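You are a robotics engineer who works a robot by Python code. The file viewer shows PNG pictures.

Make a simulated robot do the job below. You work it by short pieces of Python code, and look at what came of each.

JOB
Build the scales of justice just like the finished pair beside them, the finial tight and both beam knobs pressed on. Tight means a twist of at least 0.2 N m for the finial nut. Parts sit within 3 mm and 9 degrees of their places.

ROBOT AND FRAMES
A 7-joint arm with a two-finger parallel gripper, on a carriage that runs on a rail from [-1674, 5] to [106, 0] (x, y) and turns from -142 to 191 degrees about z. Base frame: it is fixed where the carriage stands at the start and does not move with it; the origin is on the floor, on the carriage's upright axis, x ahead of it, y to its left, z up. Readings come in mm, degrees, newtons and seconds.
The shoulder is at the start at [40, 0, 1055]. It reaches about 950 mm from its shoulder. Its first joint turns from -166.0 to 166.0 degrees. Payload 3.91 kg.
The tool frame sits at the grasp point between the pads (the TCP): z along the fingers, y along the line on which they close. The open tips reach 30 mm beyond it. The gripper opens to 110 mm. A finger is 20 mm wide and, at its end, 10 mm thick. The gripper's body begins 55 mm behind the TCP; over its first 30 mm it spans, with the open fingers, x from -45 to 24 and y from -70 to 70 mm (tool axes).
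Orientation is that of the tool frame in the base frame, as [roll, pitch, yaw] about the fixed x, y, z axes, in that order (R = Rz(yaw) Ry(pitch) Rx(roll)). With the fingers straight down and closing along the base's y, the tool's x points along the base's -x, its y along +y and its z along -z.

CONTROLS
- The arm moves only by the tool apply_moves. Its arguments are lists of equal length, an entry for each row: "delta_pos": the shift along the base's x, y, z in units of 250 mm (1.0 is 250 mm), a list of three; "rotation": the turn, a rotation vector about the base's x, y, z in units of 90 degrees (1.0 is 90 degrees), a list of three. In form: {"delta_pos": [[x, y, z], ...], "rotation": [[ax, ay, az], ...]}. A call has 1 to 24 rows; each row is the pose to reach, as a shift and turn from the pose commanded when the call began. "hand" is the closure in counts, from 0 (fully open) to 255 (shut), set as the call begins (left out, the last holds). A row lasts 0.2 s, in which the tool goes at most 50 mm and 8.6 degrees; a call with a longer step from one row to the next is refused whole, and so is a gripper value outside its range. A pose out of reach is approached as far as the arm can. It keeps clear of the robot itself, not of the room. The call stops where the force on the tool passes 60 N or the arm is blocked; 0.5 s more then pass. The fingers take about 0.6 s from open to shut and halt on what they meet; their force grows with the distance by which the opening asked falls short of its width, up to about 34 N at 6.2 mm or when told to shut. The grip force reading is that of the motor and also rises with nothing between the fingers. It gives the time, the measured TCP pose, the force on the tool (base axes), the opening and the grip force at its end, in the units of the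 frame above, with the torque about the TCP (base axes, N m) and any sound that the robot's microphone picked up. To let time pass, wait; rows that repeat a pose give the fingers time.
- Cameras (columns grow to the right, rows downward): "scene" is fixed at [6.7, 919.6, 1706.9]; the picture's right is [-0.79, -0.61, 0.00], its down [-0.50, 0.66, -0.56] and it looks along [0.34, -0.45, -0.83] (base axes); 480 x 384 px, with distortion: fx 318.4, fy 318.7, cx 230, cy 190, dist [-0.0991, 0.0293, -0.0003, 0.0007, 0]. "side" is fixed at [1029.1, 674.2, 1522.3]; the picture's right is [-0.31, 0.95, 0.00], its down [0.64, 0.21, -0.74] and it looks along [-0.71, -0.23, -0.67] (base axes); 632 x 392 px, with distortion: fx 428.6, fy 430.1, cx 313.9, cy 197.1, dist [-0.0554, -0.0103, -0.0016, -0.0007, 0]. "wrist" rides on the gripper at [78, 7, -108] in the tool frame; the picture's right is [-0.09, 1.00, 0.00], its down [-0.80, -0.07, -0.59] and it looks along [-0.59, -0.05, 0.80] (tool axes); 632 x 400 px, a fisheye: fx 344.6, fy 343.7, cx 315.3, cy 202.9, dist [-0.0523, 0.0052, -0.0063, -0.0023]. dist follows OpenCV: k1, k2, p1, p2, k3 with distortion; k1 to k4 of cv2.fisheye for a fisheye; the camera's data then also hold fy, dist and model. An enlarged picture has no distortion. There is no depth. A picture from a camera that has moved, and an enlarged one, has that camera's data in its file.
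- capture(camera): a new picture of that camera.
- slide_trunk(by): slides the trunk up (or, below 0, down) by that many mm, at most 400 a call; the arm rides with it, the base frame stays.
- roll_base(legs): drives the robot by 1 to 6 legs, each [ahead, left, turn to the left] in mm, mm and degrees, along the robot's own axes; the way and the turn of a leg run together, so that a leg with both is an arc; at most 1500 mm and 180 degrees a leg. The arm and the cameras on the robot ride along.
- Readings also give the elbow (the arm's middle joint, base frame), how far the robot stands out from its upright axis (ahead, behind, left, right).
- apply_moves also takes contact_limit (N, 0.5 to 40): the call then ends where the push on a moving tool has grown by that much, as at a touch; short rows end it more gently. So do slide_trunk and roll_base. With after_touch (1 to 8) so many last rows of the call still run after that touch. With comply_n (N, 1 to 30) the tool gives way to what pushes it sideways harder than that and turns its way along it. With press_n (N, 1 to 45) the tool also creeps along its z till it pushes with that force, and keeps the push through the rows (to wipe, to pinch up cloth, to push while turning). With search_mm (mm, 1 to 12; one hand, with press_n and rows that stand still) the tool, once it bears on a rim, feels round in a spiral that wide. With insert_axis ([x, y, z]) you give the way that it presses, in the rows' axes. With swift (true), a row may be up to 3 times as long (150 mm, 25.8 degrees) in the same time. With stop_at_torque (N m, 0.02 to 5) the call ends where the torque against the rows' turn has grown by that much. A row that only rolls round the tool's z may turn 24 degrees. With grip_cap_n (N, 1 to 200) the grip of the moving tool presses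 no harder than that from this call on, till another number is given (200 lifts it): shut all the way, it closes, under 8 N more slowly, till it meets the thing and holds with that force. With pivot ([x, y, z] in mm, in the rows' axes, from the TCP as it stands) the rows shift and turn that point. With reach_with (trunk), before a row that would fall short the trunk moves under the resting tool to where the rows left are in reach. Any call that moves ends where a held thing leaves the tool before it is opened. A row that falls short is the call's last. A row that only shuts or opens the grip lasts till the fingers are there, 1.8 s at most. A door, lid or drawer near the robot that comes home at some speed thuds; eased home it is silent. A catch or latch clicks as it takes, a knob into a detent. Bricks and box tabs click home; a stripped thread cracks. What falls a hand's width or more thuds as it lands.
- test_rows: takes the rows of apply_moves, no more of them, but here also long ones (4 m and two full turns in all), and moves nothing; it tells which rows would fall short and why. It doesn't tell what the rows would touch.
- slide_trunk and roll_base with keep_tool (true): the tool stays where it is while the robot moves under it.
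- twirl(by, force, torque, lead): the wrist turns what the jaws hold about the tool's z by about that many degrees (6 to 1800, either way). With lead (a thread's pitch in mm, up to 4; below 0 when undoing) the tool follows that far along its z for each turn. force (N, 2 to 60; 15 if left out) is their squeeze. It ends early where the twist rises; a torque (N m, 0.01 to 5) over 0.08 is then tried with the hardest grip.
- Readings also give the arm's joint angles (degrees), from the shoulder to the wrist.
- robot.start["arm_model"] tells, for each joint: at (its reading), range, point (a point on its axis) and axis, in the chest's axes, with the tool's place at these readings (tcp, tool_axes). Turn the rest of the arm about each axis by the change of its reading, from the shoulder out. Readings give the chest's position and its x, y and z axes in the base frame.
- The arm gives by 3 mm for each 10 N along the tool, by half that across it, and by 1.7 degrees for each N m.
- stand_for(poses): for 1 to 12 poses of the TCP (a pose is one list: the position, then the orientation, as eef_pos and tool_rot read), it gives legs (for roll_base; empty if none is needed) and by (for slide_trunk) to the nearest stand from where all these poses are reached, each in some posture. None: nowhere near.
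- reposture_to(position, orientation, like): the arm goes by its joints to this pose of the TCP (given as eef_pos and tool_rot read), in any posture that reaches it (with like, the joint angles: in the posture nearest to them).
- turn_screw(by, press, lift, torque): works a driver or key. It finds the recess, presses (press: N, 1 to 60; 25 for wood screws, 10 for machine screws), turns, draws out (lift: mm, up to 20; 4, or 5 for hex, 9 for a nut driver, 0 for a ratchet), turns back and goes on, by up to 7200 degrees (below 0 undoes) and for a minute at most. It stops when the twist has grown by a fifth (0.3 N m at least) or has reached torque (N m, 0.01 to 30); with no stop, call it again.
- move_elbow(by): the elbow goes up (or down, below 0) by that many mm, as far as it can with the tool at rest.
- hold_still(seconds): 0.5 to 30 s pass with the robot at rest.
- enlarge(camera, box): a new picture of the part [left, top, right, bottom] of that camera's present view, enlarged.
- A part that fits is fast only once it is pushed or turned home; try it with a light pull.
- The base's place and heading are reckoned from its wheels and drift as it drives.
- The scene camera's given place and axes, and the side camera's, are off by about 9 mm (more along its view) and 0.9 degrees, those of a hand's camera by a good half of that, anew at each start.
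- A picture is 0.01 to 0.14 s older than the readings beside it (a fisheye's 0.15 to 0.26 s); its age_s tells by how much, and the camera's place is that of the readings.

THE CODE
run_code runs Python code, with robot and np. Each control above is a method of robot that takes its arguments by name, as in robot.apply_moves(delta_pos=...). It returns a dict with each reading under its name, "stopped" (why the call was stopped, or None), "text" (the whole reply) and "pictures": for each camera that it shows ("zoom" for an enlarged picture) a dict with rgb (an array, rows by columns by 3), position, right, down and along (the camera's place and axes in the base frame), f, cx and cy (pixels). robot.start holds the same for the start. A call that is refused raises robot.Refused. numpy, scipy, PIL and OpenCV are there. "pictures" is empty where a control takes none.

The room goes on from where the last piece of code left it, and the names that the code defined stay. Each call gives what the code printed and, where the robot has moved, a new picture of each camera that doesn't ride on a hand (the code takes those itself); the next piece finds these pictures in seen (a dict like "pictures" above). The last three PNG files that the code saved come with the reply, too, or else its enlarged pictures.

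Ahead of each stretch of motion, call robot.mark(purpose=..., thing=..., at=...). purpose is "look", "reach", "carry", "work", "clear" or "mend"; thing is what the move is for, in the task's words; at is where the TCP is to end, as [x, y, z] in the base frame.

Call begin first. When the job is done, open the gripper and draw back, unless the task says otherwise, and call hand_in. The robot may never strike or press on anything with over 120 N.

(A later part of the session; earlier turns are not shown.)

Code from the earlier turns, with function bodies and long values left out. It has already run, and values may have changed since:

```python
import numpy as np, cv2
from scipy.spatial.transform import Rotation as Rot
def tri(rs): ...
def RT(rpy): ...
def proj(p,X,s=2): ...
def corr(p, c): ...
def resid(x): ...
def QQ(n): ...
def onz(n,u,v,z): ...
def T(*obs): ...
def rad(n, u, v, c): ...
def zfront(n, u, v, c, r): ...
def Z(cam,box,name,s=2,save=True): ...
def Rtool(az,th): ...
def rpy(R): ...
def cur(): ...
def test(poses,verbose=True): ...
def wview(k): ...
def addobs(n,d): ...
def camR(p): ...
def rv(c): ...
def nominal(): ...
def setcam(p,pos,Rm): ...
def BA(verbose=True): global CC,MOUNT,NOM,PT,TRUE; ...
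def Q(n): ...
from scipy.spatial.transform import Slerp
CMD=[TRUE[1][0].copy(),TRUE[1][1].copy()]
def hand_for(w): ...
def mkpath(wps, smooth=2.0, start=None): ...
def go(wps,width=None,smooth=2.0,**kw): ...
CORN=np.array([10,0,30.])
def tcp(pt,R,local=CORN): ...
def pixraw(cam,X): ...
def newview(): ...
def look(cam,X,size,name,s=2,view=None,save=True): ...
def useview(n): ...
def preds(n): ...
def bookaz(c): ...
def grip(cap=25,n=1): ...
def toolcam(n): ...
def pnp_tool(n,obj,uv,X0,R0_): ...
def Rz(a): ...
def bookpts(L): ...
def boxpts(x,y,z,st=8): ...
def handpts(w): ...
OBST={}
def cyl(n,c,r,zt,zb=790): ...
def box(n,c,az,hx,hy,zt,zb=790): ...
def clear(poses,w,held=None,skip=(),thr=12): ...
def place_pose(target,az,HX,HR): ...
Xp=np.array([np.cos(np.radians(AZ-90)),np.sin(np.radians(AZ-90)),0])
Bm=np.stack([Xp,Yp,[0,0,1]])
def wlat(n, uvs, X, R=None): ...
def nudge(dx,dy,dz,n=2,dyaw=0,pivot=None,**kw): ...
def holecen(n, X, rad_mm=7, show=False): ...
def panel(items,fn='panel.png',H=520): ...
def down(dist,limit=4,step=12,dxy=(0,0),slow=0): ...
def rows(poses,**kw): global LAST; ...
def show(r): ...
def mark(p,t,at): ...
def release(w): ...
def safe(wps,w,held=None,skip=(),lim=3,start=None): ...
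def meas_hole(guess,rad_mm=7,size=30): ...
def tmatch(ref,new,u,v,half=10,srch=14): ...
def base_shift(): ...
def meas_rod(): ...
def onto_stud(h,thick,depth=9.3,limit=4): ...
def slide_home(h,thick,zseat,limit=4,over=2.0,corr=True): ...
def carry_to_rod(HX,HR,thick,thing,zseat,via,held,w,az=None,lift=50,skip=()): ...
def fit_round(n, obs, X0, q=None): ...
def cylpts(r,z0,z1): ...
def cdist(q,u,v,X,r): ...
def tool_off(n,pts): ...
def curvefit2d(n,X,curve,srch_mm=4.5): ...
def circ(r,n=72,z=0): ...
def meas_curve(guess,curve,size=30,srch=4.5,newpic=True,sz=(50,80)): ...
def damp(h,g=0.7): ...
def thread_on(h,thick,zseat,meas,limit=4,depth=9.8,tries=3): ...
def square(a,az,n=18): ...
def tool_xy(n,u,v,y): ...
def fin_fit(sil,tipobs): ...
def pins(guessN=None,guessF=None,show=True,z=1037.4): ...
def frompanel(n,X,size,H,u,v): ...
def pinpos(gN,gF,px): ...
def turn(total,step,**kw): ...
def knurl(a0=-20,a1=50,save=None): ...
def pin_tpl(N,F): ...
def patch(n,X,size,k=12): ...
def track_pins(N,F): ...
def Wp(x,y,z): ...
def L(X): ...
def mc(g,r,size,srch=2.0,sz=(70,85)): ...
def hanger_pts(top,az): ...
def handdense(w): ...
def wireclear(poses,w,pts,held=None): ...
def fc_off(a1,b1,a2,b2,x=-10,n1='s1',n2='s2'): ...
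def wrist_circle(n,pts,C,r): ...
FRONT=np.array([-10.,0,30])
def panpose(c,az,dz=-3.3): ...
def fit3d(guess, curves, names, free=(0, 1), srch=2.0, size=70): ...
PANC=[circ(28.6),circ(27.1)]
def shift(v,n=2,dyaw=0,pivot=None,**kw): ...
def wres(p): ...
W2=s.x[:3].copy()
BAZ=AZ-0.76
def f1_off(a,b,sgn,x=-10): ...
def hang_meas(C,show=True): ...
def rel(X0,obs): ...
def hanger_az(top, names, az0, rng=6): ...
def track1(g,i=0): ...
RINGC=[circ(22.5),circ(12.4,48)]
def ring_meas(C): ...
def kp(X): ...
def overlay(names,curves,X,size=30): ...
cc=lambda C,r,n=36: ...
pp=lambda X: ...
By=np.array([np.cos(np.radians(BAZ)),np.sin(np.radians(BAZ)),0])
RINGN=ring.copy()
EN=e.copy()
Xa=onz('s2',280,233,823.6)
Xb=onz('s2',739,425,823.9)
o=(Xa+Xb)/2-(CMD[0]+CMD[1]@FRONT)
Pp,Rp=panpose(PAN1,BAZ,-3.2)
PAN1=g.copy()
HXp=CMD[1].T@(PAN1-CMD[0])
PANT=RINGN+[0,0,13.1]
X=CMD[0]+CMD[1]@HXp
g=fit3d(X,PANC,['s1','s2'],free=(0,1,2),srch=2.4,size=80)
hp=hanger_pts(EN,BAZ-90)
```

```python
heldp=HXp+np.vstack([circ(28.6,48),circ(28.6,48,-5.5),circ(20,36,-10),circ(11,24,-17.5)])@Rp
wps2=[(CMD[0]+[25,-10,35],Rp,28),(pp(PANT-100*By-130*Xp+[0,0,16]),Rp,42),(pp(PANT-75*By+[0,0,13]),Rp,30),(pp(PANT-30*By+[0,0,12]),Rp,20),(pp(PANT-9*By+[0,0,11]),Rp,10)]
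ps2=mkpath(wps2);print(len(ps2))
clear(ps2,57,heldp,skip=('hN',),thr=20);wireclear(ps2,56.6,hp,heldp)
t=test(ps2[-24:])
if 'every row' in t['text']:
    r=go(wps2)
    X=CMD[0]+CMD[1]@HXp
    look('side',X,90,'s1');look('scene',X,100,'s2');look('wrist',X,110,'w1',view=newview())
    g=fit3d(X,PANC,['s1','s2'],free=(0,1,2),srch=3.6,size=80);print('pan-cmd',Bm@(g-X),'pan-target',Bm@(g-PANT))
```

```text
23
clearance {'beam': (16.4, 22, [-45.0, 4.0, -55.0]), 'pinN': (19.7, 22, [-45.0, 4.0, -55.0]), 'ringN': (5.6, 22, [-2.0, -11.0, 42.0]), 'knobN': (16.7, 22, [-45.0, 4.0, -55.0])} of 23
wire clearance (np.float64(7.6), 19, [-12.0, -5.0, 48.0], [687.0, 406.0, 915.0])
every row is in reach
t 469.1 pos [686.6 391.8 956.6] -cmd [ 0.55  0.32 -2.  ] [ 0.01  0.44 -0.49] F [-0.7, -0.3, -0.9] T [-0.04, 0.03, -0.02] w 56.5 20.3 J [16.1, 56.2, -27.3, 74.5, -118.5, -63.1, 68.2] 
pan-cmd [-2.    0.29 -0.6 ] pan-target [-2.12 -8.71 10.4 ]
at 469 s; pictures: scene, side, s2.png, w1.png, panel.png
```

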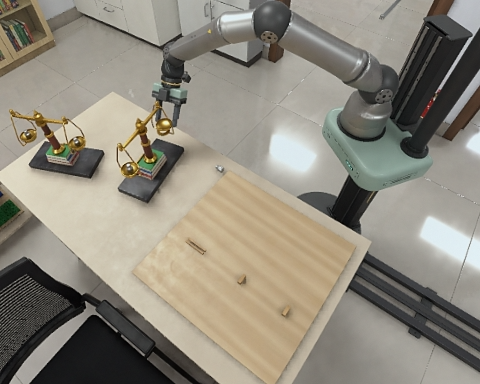

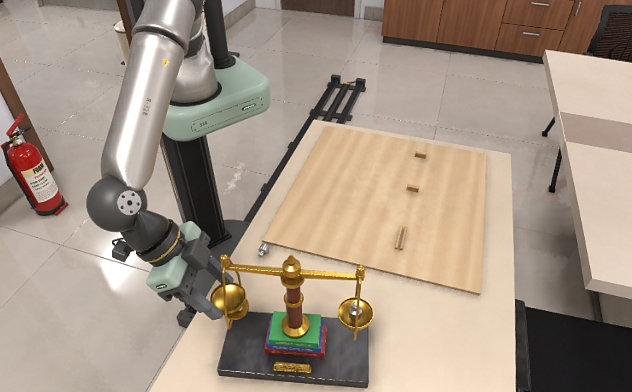

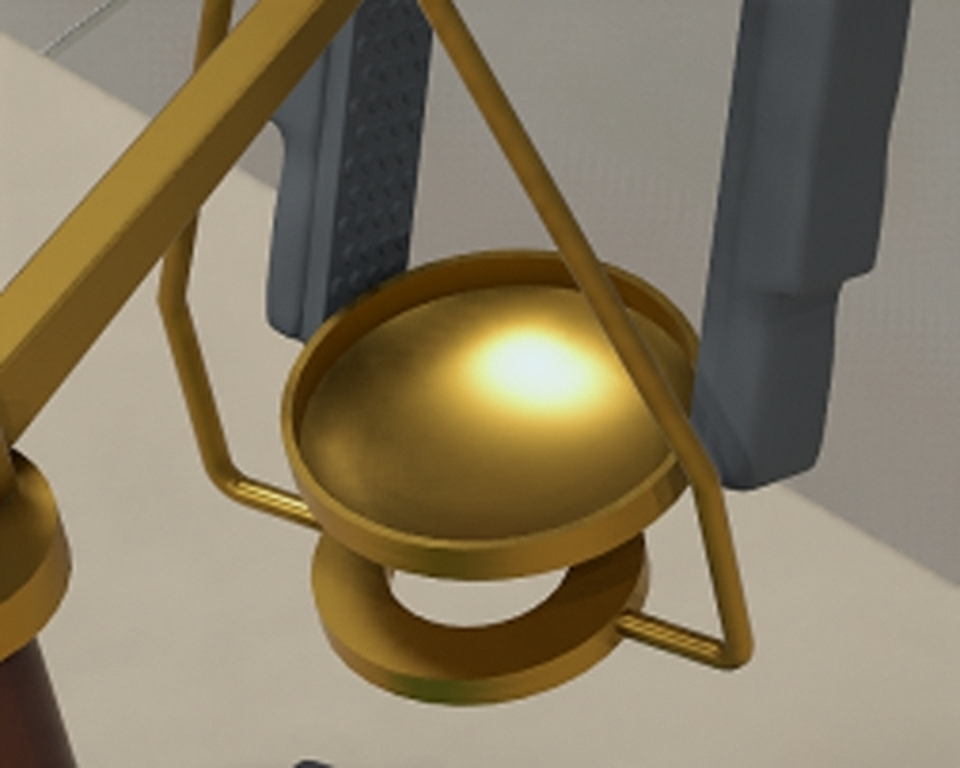

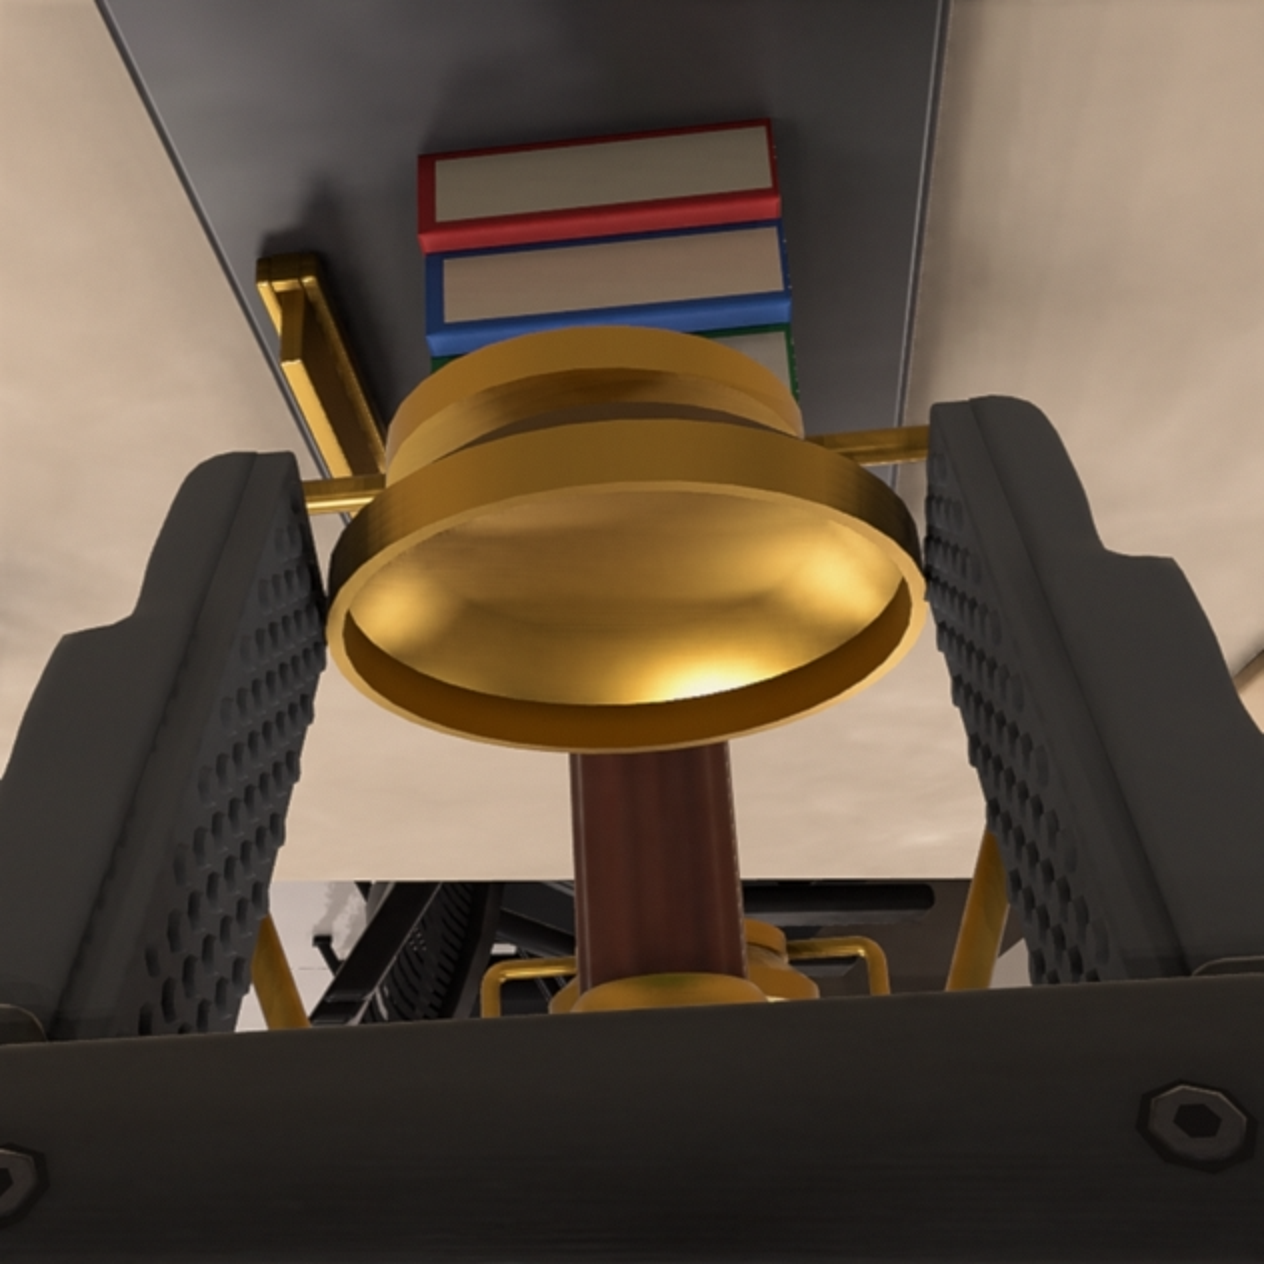

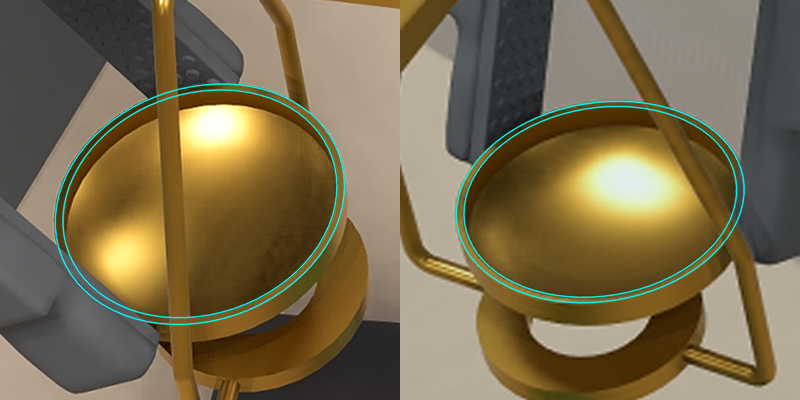

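```python
CMD[0]=pp(g)
r=rows([(pp(PANT-5.5*By+[0,0,9]),Rp),(pp(PANT-2*By+[0,0,7.5]),Rp),(pp(PANT-0.3*By+[0,0,6.5]),Rp)])
X=CMD[0]+CMD[1]@HXp
look('side',X,90,'s1');look('scene',X,100,'s2');look('wrist',X,110,'w1',view=newview(),save=False)
g=fit3d(X,PANC,['s1','s2'],free=(0,1,2),srch=2.4,size=80);print('pan-cmd',Bm@(g-X),'pan-target',Bm@(g-PANT))
panel([(n,X,90,[proj(Q(n),g+c,1) for c in PANC]+[proj(Q(n),RINGN+c,1) for c in RINGC]) for n in('s1','s2')],H=600)
```

```text
t 469.9 pos [685.3 400.8 952.4] -cmd [ 1.05  0.81 -1.7 ] [ 0.03  0.36 -0.54] F [-0.4, 0.3, -0.6] T [-0.05, -0.03, 0.0] w 56.5 20.0 J [15.6, 57.1, -27.1, 73.5, -118.2, -62.8, 69.1] 
pan-cmd [-0.43  1.18  0.17] pan-target [-0.43  0.88  6.67]
at 470 s; pictures: scene, side, s1.png, s2.png, panel.png
```

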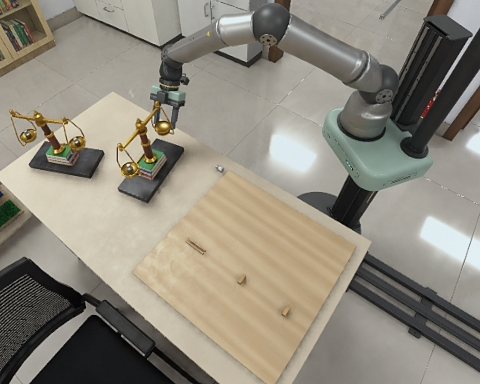

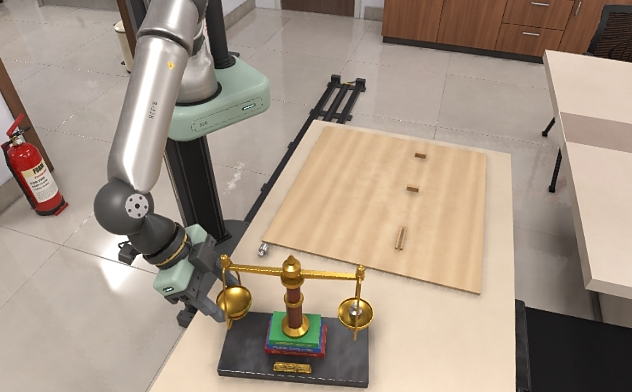

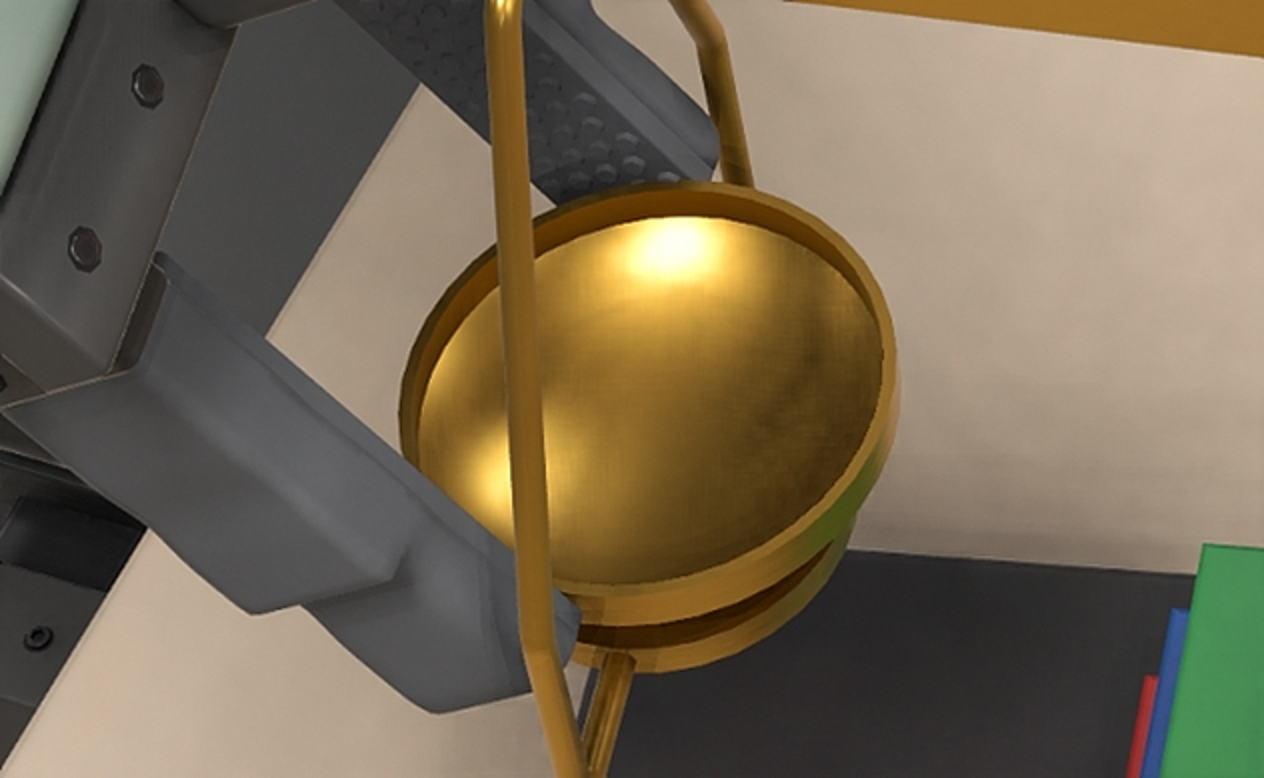

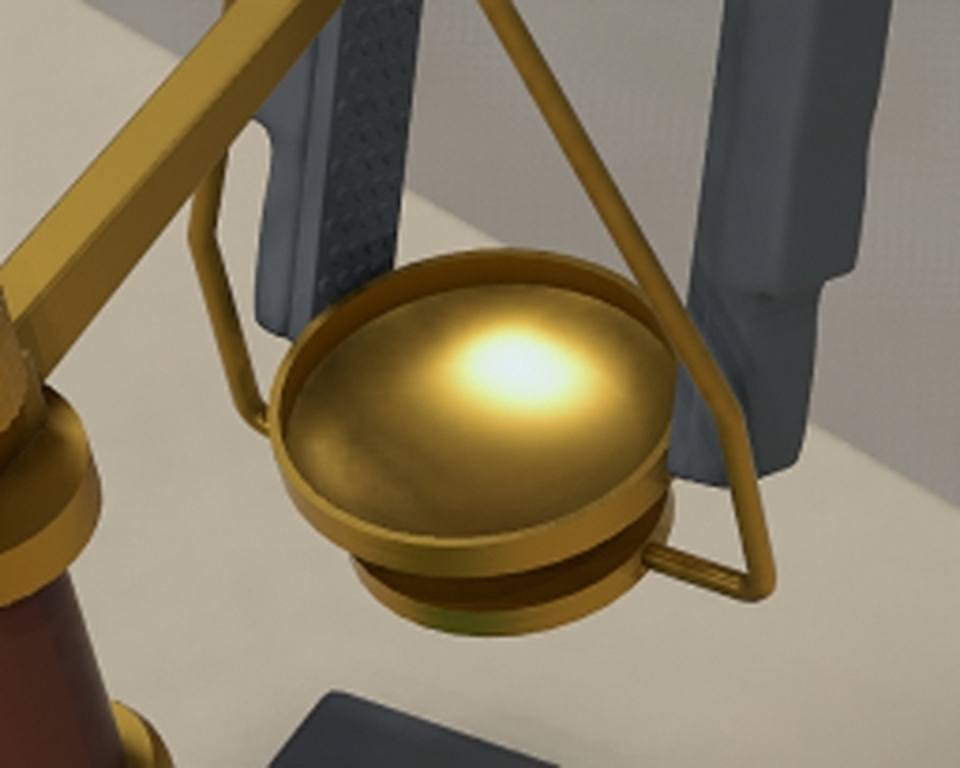

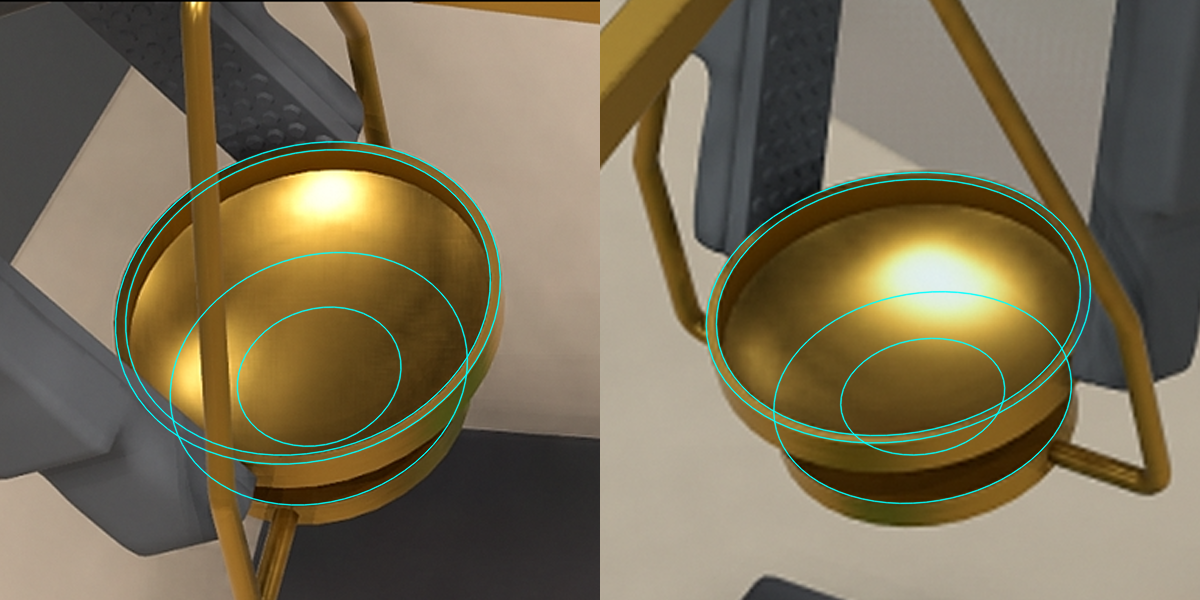

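```python
CMD[0]=pp(g)
r=rows([(pp(PANT-0.2*By+[0,0,z]),Rp) for z in(5.6,4.4,3.0,1.6,0.5)],contact_limit=2.0)
X=CMD[0]+CMD[1]@HXp
look('side',X,90,'s1');look('scene',X,100,'s2');look('wrist',X,110,'w1',view=newview(),save=False)
g=fit3d(X,PANC,['s1','s2'],free=(0,1,2),srch=2.4,size=80);print('pan-cmd',Bm@(g-X),'pan-target',Bm@(g-PANT))
panel([(n,X,100,[proj(Q(n),g+c,1) for c in PANC]+[proj(Q(n),RINGN+RINGC[0]-[0,0,4],1)]+[proj(Q(n),hp[:-76][:len(hp[:-76])//2],1),proj(Q(n),hp[:-76][len(hp[:-76])//2:],1)]) for n in('s1','s2')],H=600)
```

```text
t 471.2 pos [686.3 399.2 946.6] -cmd [ 2.07 -0.89 -1.5 ] [ 0.03  0.36 -0.54] F [0.4, -0.6, -0.7] T [-0.05, 0.02, 0.0] w 56.5 20.2 J [15.8, 57.7, -26.9, 73.4, -117.9, -62.5, 68.6] 
pan-cmd [ 0.22 -0.37  0.08] pan-target [ 0.22 -0.57  0.58]
at 471 s; pictures: scene, side, s1.png, s2.png, panel.png
```

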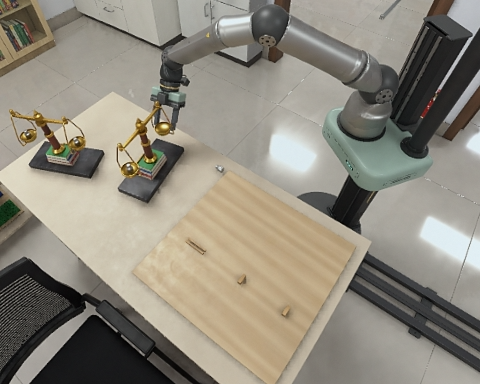

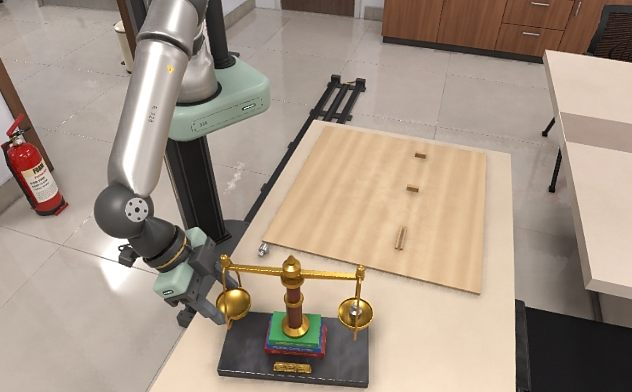

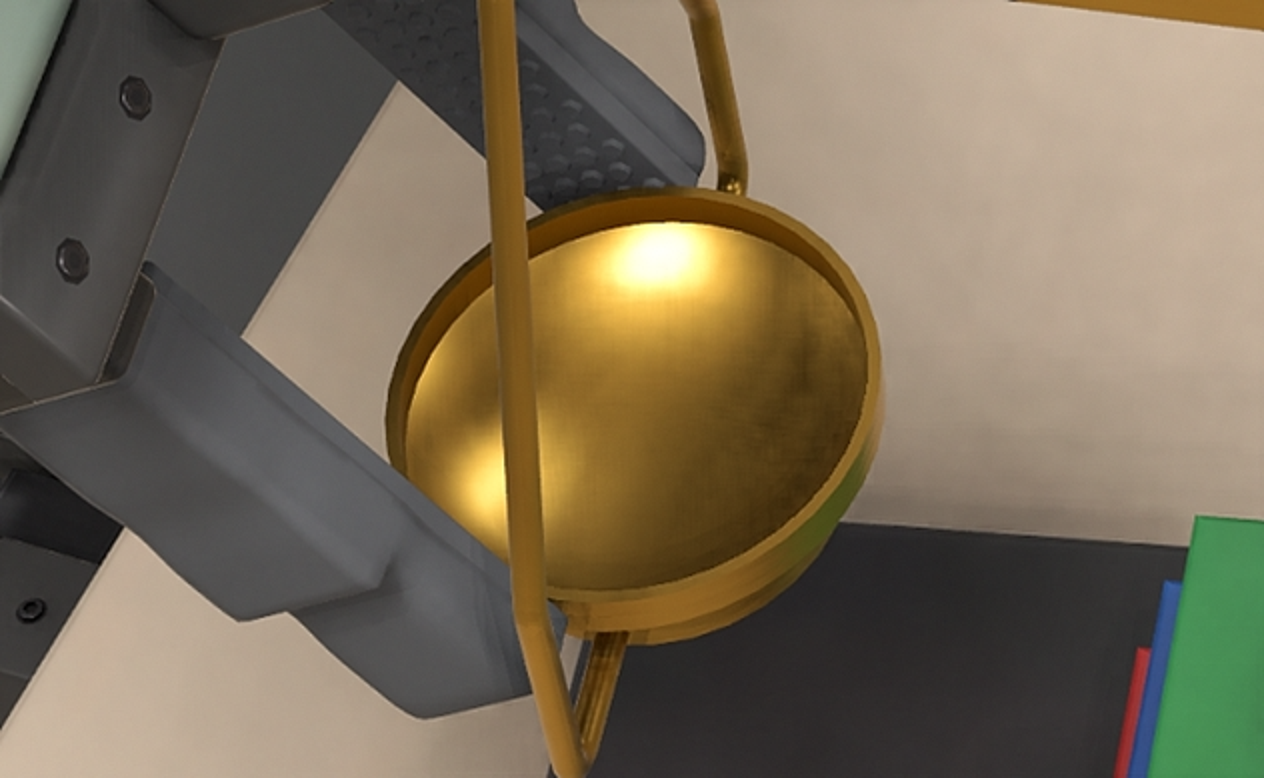

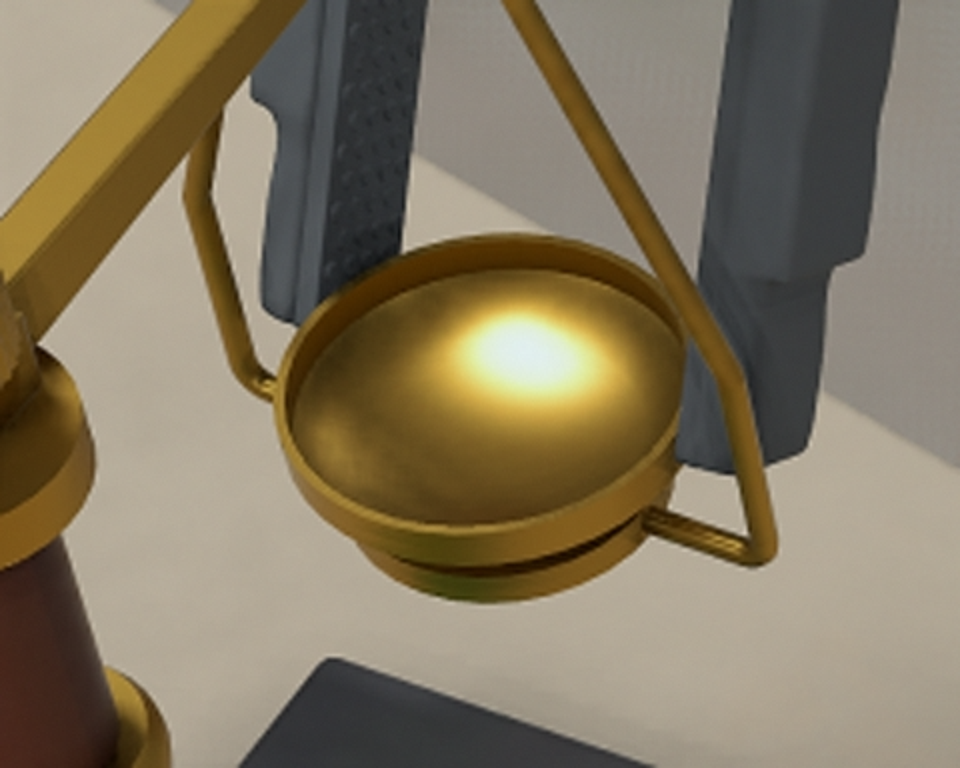

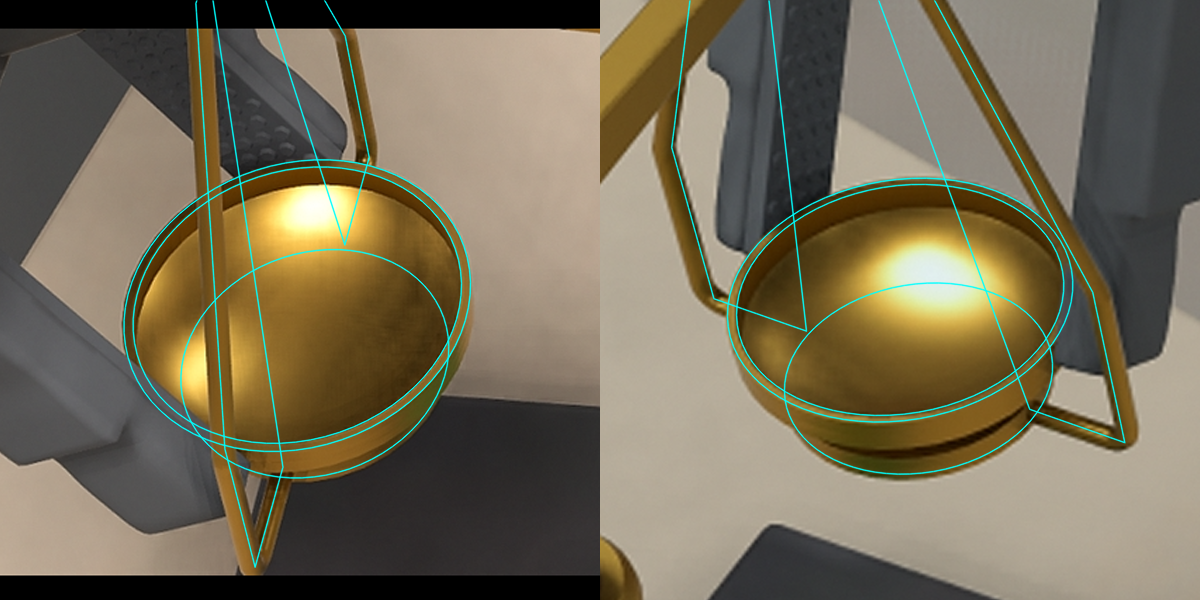

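```python
print(W2)
look('side',W2+[14,0,0],60,'ws');look('scene',W2+[14,0,0],60,'wc')
def wcurves(B,az):
    a=np.array([np.cos(np.radians(az)),np.sin(np.radians(az)),0]);b=np.array([-a[1],a[0],0]);th=np.linspace(0,2*np.pi,48)
    return [B+a*s+r*(np.outer(np.cos(th),b)+np.outer(np.sin(th),[0,0,1])) for s,r in((0,9.75),(15.5,9.75),(29.2,5.3))]
panel([(n,W2+[14,0,0],50,[proj(Q(n),c,1) for c in wcurves(W2,-0.8)]) for n in('ws','wc')],H=600)
tw=17;AW=-0.8
aw=np.array([np.cos(np.radians(AW)),np.sin(np.radians(AW)),0])
Rw=Rtool(AW,-tw);Pw=tcp(W2+7.0*aw+[0,0,809.9-W2[2]],Rw)
print('front corner',Pw+Rw@FRONT,'corner',Pw+Rw@CORN)
OBST['panN']=('c',PANT[:2].copy(),29,910,931)
clear([(Pw+[0,0,z],Rw) for z in(0,20,40,60,100)],30,skip=('w2',),thr=60)
HXw=Rw.T@(W2-Pw);print(HXw)
for daz in(0,-15):
    Rq=Rtool(BAZ+daz,90-tw);Pq=tcp(PANT-[0,0,9.9],Rq,HXw);fq=np.array([Rq[0,2],Rq[1,2],0]);fq/=np.linalg.norm(fq)
    print('axis',Rq@Rw.T@aw)
    w3=[(CMD[0]-40*By+[0,0,5],Rp,20),(Pw+[40,-20,110],Rw,45),(Pw,Rw,30)]
    w4=[(Pw+[0,0,60],Rw,30),(Pq-110*fq+[-30,0,25],Rq,40),(Pq-40*fq+[0,0,17],Rq,25),(Pq+[0,0,15],Rq,15),(Pq,Rq,5)]
    p3=mkpath(w3);p4=mkpath(w4,start=(Pw,Rw));print(len(p3),len(p4))
    test(p3[2::3]+[(Pw,Rw)]+p4[2::3]+p4[-1:])
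```

```text
[456.67 377.59 811.12]
front corner [482.79 377.22 804.05] corner [463.67 377.49 809.9 ]
clearance {'board': (24.5, 0, [10.0, -15.0, 30.0]), 'hN': (46.3, 0, [-56.0, 15.0, -205.0])} of 5
[17.05 -0.   30.88]
axis [ 0. -0.  1.]
22 29
every row is in reach
axis [0. 0. 1.]
22 28
every row is in reach
at 471 s; pictures: scene, side, ws.png, wc.png, panel.png
```

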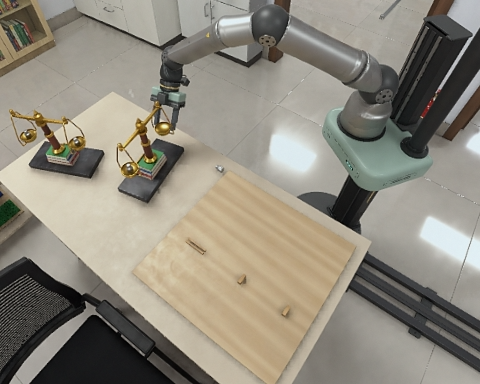

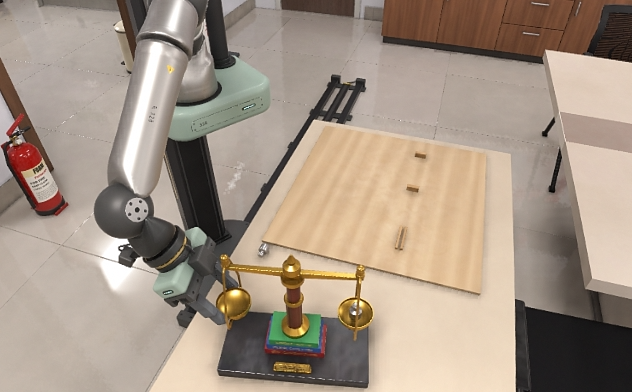

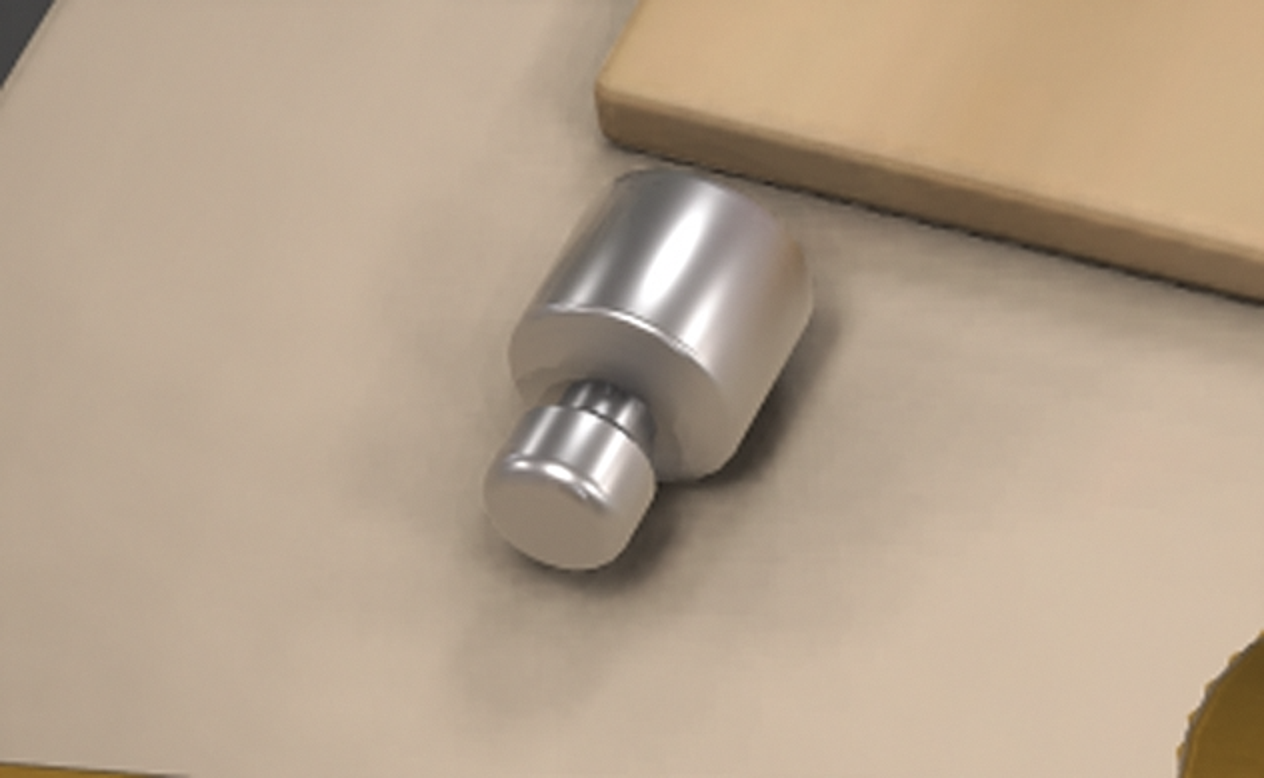

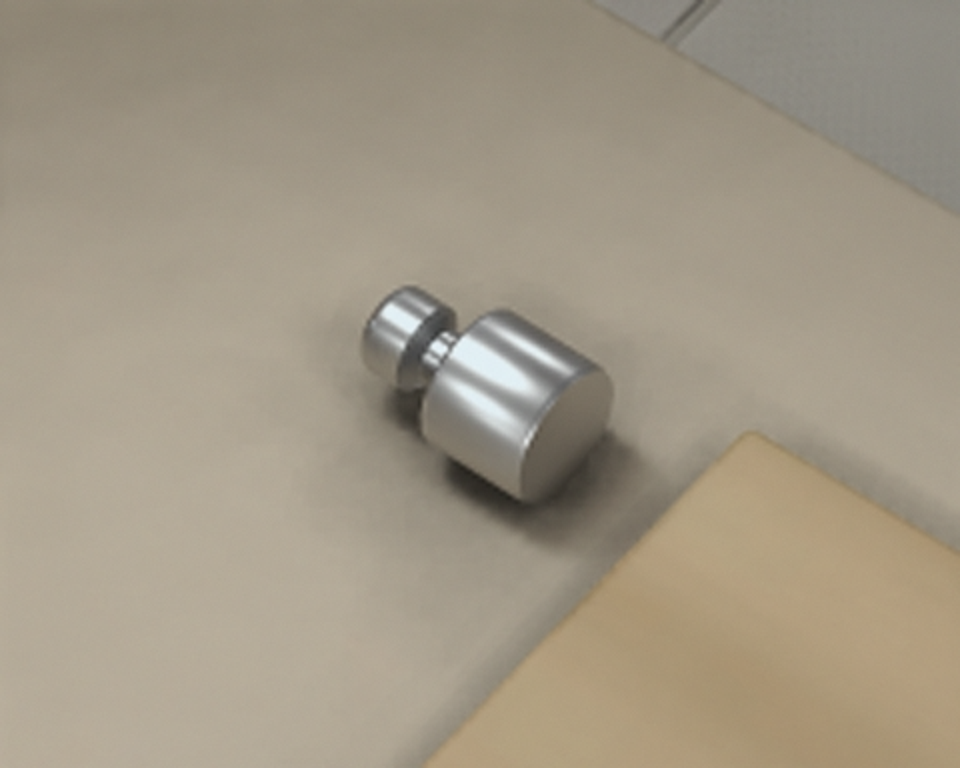

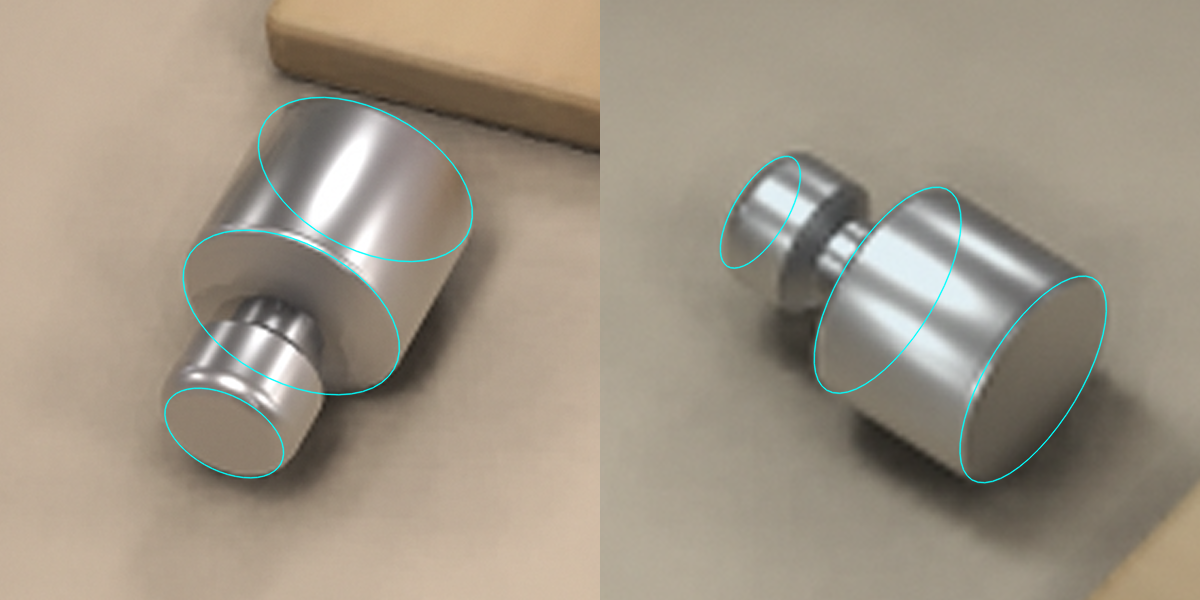

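```python
aa=np.radians(np.arange(0,360,20))
WR=np.array([[r*np.cos(t),r*np.sin(t),z] for t in aa for z,r in[(-260,62),(-290,68),(-320,62),(-350,40)]])
Pa=CMD[0].copy()
def Rmix(A,B,u): return Slerp([0,1],Rot.from_matrix([A,B]))(u).as_matrix()
w3=[(Pa-12*By+[0,0,1.5],Rp,8),(Pa-50*By+[0,0,8],Rp,25),(Pa-70*By-70*Xp+[0,0,10],Rmix(Rp,Rw,0.25),35),(Pw+[10,-10,75],Rw,35),(Pw+[0,0,40],Rw,25),(Pw+[0,0,20],Rw,14)]
p3=mkpath(w3);print(len(p3))
clear(p3[:5],60,WR,skip=('hN','ringN','panN'),thr=30);wireclear(p3[:5],60,hp)
clear(p3[5:],60,WR,thr=50);clear(p3[-6:],32,WR,thr=50)
test(p3);
```

```text
22
clearance {'beam': (8.9, 0, [-45.0, 4.0, -55.0]), 'pinN': (13.1, 0, [-45.0, 4.0, -55.0]), 'knobN': (13.8, 0, [-45.0, 4.0, -55.0])} of 5
wire clearance (np.float64(1.4), 0, [-10.0, -40.0, 30.0], [719.0, 433.0, 927.0])
clearance {'w2': (19.9, 16, [-10.0, 30.0, 30.0]), 'board': (32.5, 16, [10.0, 30.0, 30.0]), 'hN': (46.7, 16, [-56.0, 15.0, -205.0]), 'panN': (43.0, 0, [-10.0, -30.0, 30.0])} of 17
clearance {'w2': (6.4, 5, [-10.0, 16.0, 30.0]), 'board': (32.0, 5, [10.0, -16.0, 30.0]), 'hN': (46.7, 5, [-56.0, 15.0, -205.0])} of 6
every row is in reach
at 471 s; pictures: scene, side
```

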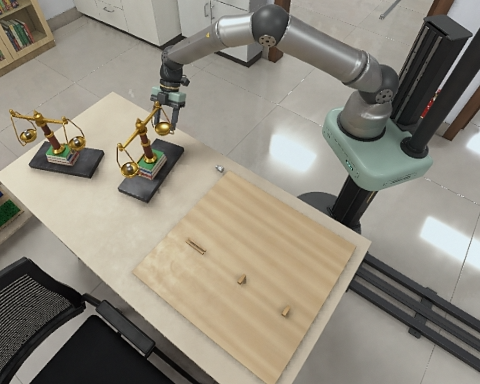

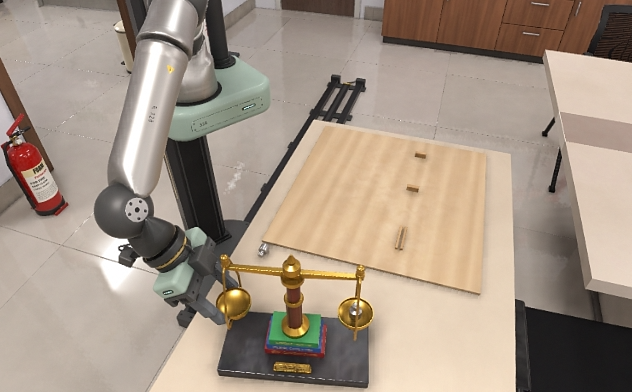

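```python
robot.mark(purpose='clear',thing='pan',at=[float(x) for x in Pa-50*By+[0,0,8]])
r=release(60.2)
X=PANT
look('side',X,90,'s1');look('scene',X,100,'s2');look('wrist',X,110,'w1',view=newview(),save=False)
g=fit3d(X,PANC,['s1','s2'],free=(0,1,2),srch=2.4,size=80);print('pan-target',Bm@(g-PANT),L(g))
panel([(n,X,100,[proj(Q(n),g+c,1) for c in PANC]+[proj(Q(n),RINGN+RINGC[0]-[0,0,4],1)]+[proj(Q(n),hp[:-76][:len(hp[:-76])//2],1),proj(Q(n),hp[:-76][len(hp[:-76])//2:],1)]) for n in('s1','s2')],H=600)
```

```text
t 471.9 pos [686.  398.7 946.4] -cmd [ 1.77 -1.39 -1.7 ] [ 0.03  0.36 -0.54] F [0.2, -0.9, -0.1] T [-0.01, 0.02, 0.0] w 60.4 0.1 J [15.8, 57.6, -26.9, 73.5, -117.9, -62.4, 68.5] 
   >> ['mean force: [0.1, 0.18, -0.3]']
pan-target [-1.17 -0.16  0.14] [ -2.19 -99.58 930.21]
at 472 s; pictures: scene, side, s1.png, s2.png, panel.png
```

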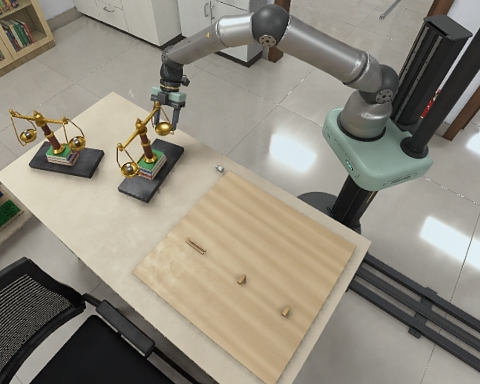

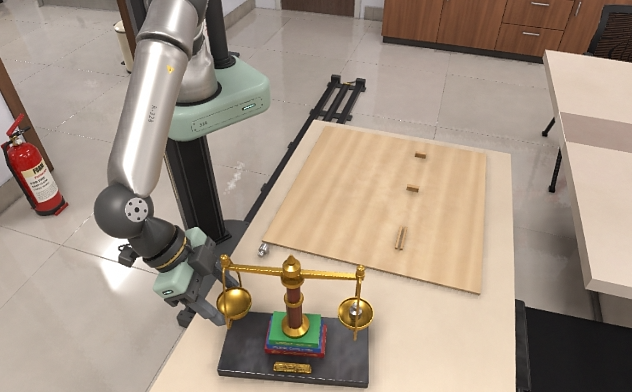

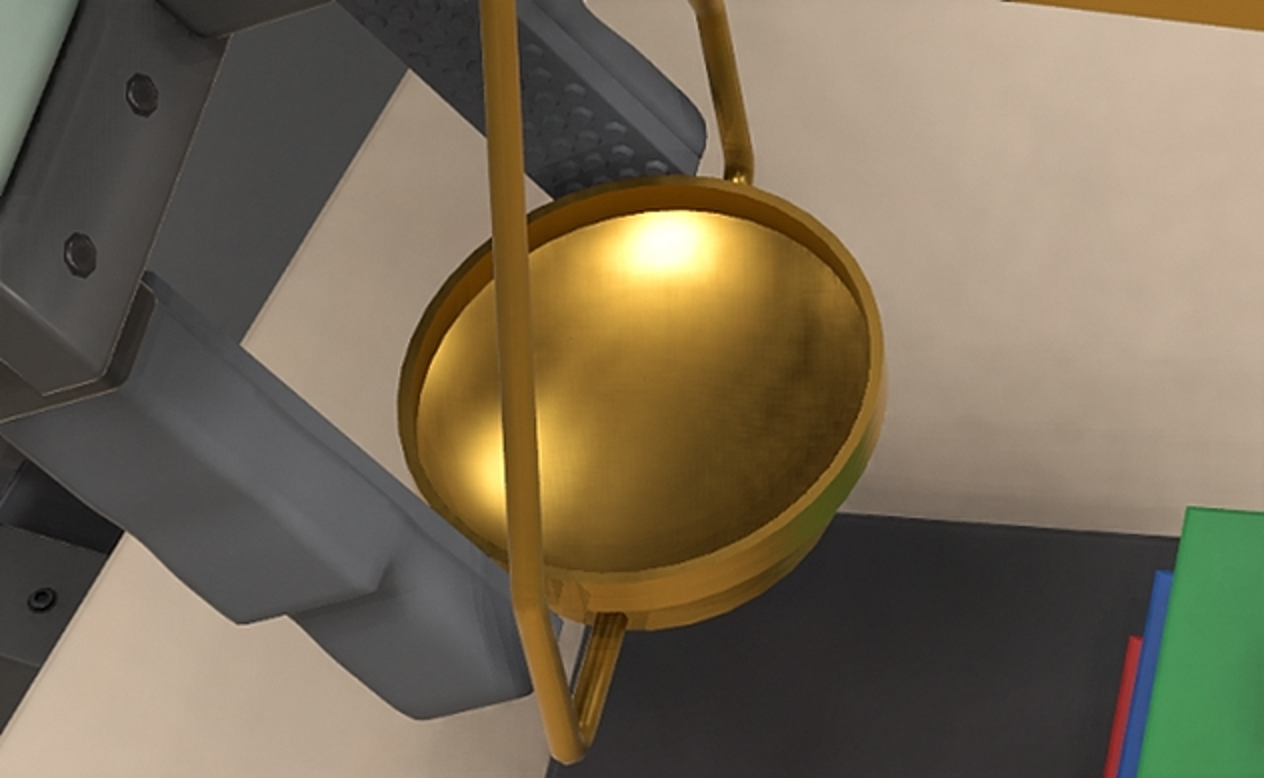

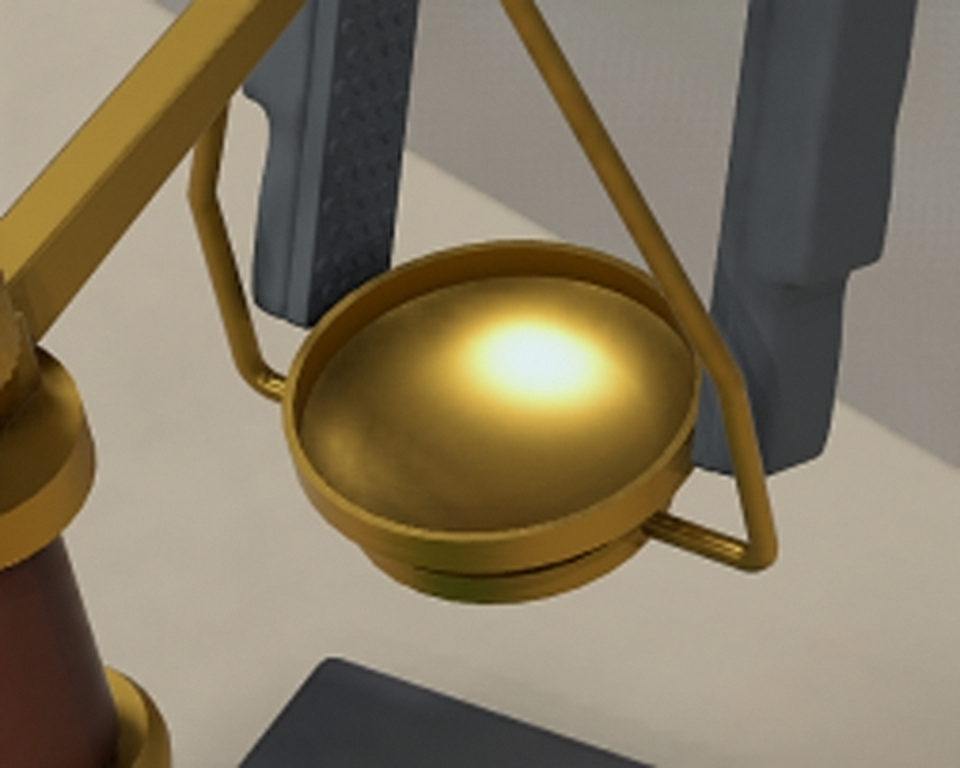

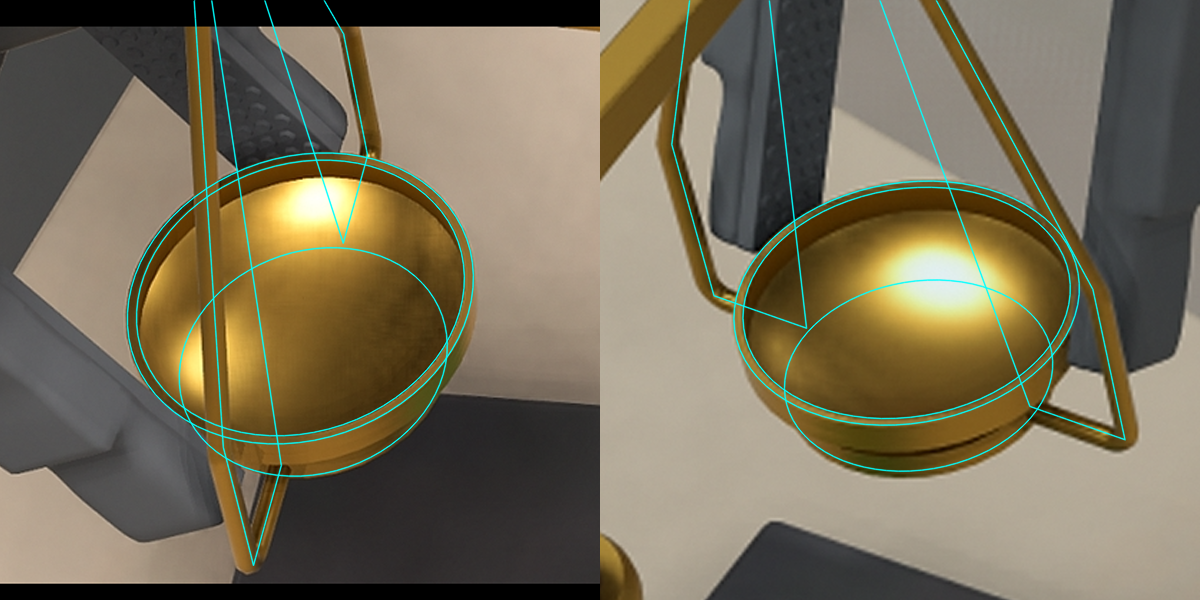

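```python
w3=[(Pa-12*By-0.5*Xp+[0,0,1.5],Rp,8),(Pa-50*By+[0,0,8],Rp,25),(Pa-70*By-70*Xp+[0,0,10],Rmix(Rp,Rw,0.25),35),(Pw+[10,-10,75],Rw,35),(Pw+[0,0,40],Rw,25),(Pw+[0,0,20],Rw,14)]
p3=mkpath(w3)
r=rows(p3[:5])
robot.mark(purpose='reach',thing='weight',at=[float(x) for x in Pw])
r=rows(p3[5:],hand=hand_for(32))
X=W2+[14,0,12]
look('side',X,80,'s1');look('scene',X,90,'s2');look('wrist',W2+[10,0,5],80,'w1',view=newview())
for n in('s1','s2','w1'):
    print(n,'W2',proj(Q(n),W2)[0].round(0),'front corners',[proj(Q(n),CMD[0]+CMD[1]@[-10,s*16.8,30])[0].round(0) for s in(-1,1)],'corners',[proj(Q(n),CMD[0]+CMD[1]@[10,s*16.8,30])[0].round(0) for s in(-1,1)])
```

```text
t 473.4 pos [679.  339.5 955.4] -cmd [ 1.16 -2.71 -1.2 ] [ 0.03  0.33 -0.69] F [0.1, -0.1, 0.2] T [0.02, 0.04, 0.0] w 60.4 0.1 J [16.4, 53.2, -30.0, 82.1, -118.3, -61.8, 69.3] 
t 477.0 pos [484.1 377.1 853.5] -cmd [ 2.1  -0.13 -2.17] [-0.19  0.   -0.74] F [-0.3, -0.4, 0.4] T [0.0, 0.0, 0.0] w 31.7 0.1 J [-25.2, 75.0, -63.4, 97.6, -105.6, -79.3, 172.5] 
s1 W2 [694. 362.] front corners [array([432., 421.]), array([733., 500.])] corners [array([503., 251.]), array([802., 327.])]
s2 W2 [580. 493.] front corners [array([498., 248.]), array([330., 413.])] corners [array([616., 290.]), array([447., 457.])]
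w1 W2 [616. 516.] front corners [array([395., 950.]), array([892., 915.])] corners [array([352., 684.]), array([887., 643.])]
at 477 s; pictures: scene, side, s1.png, s2.png, w1.png
```

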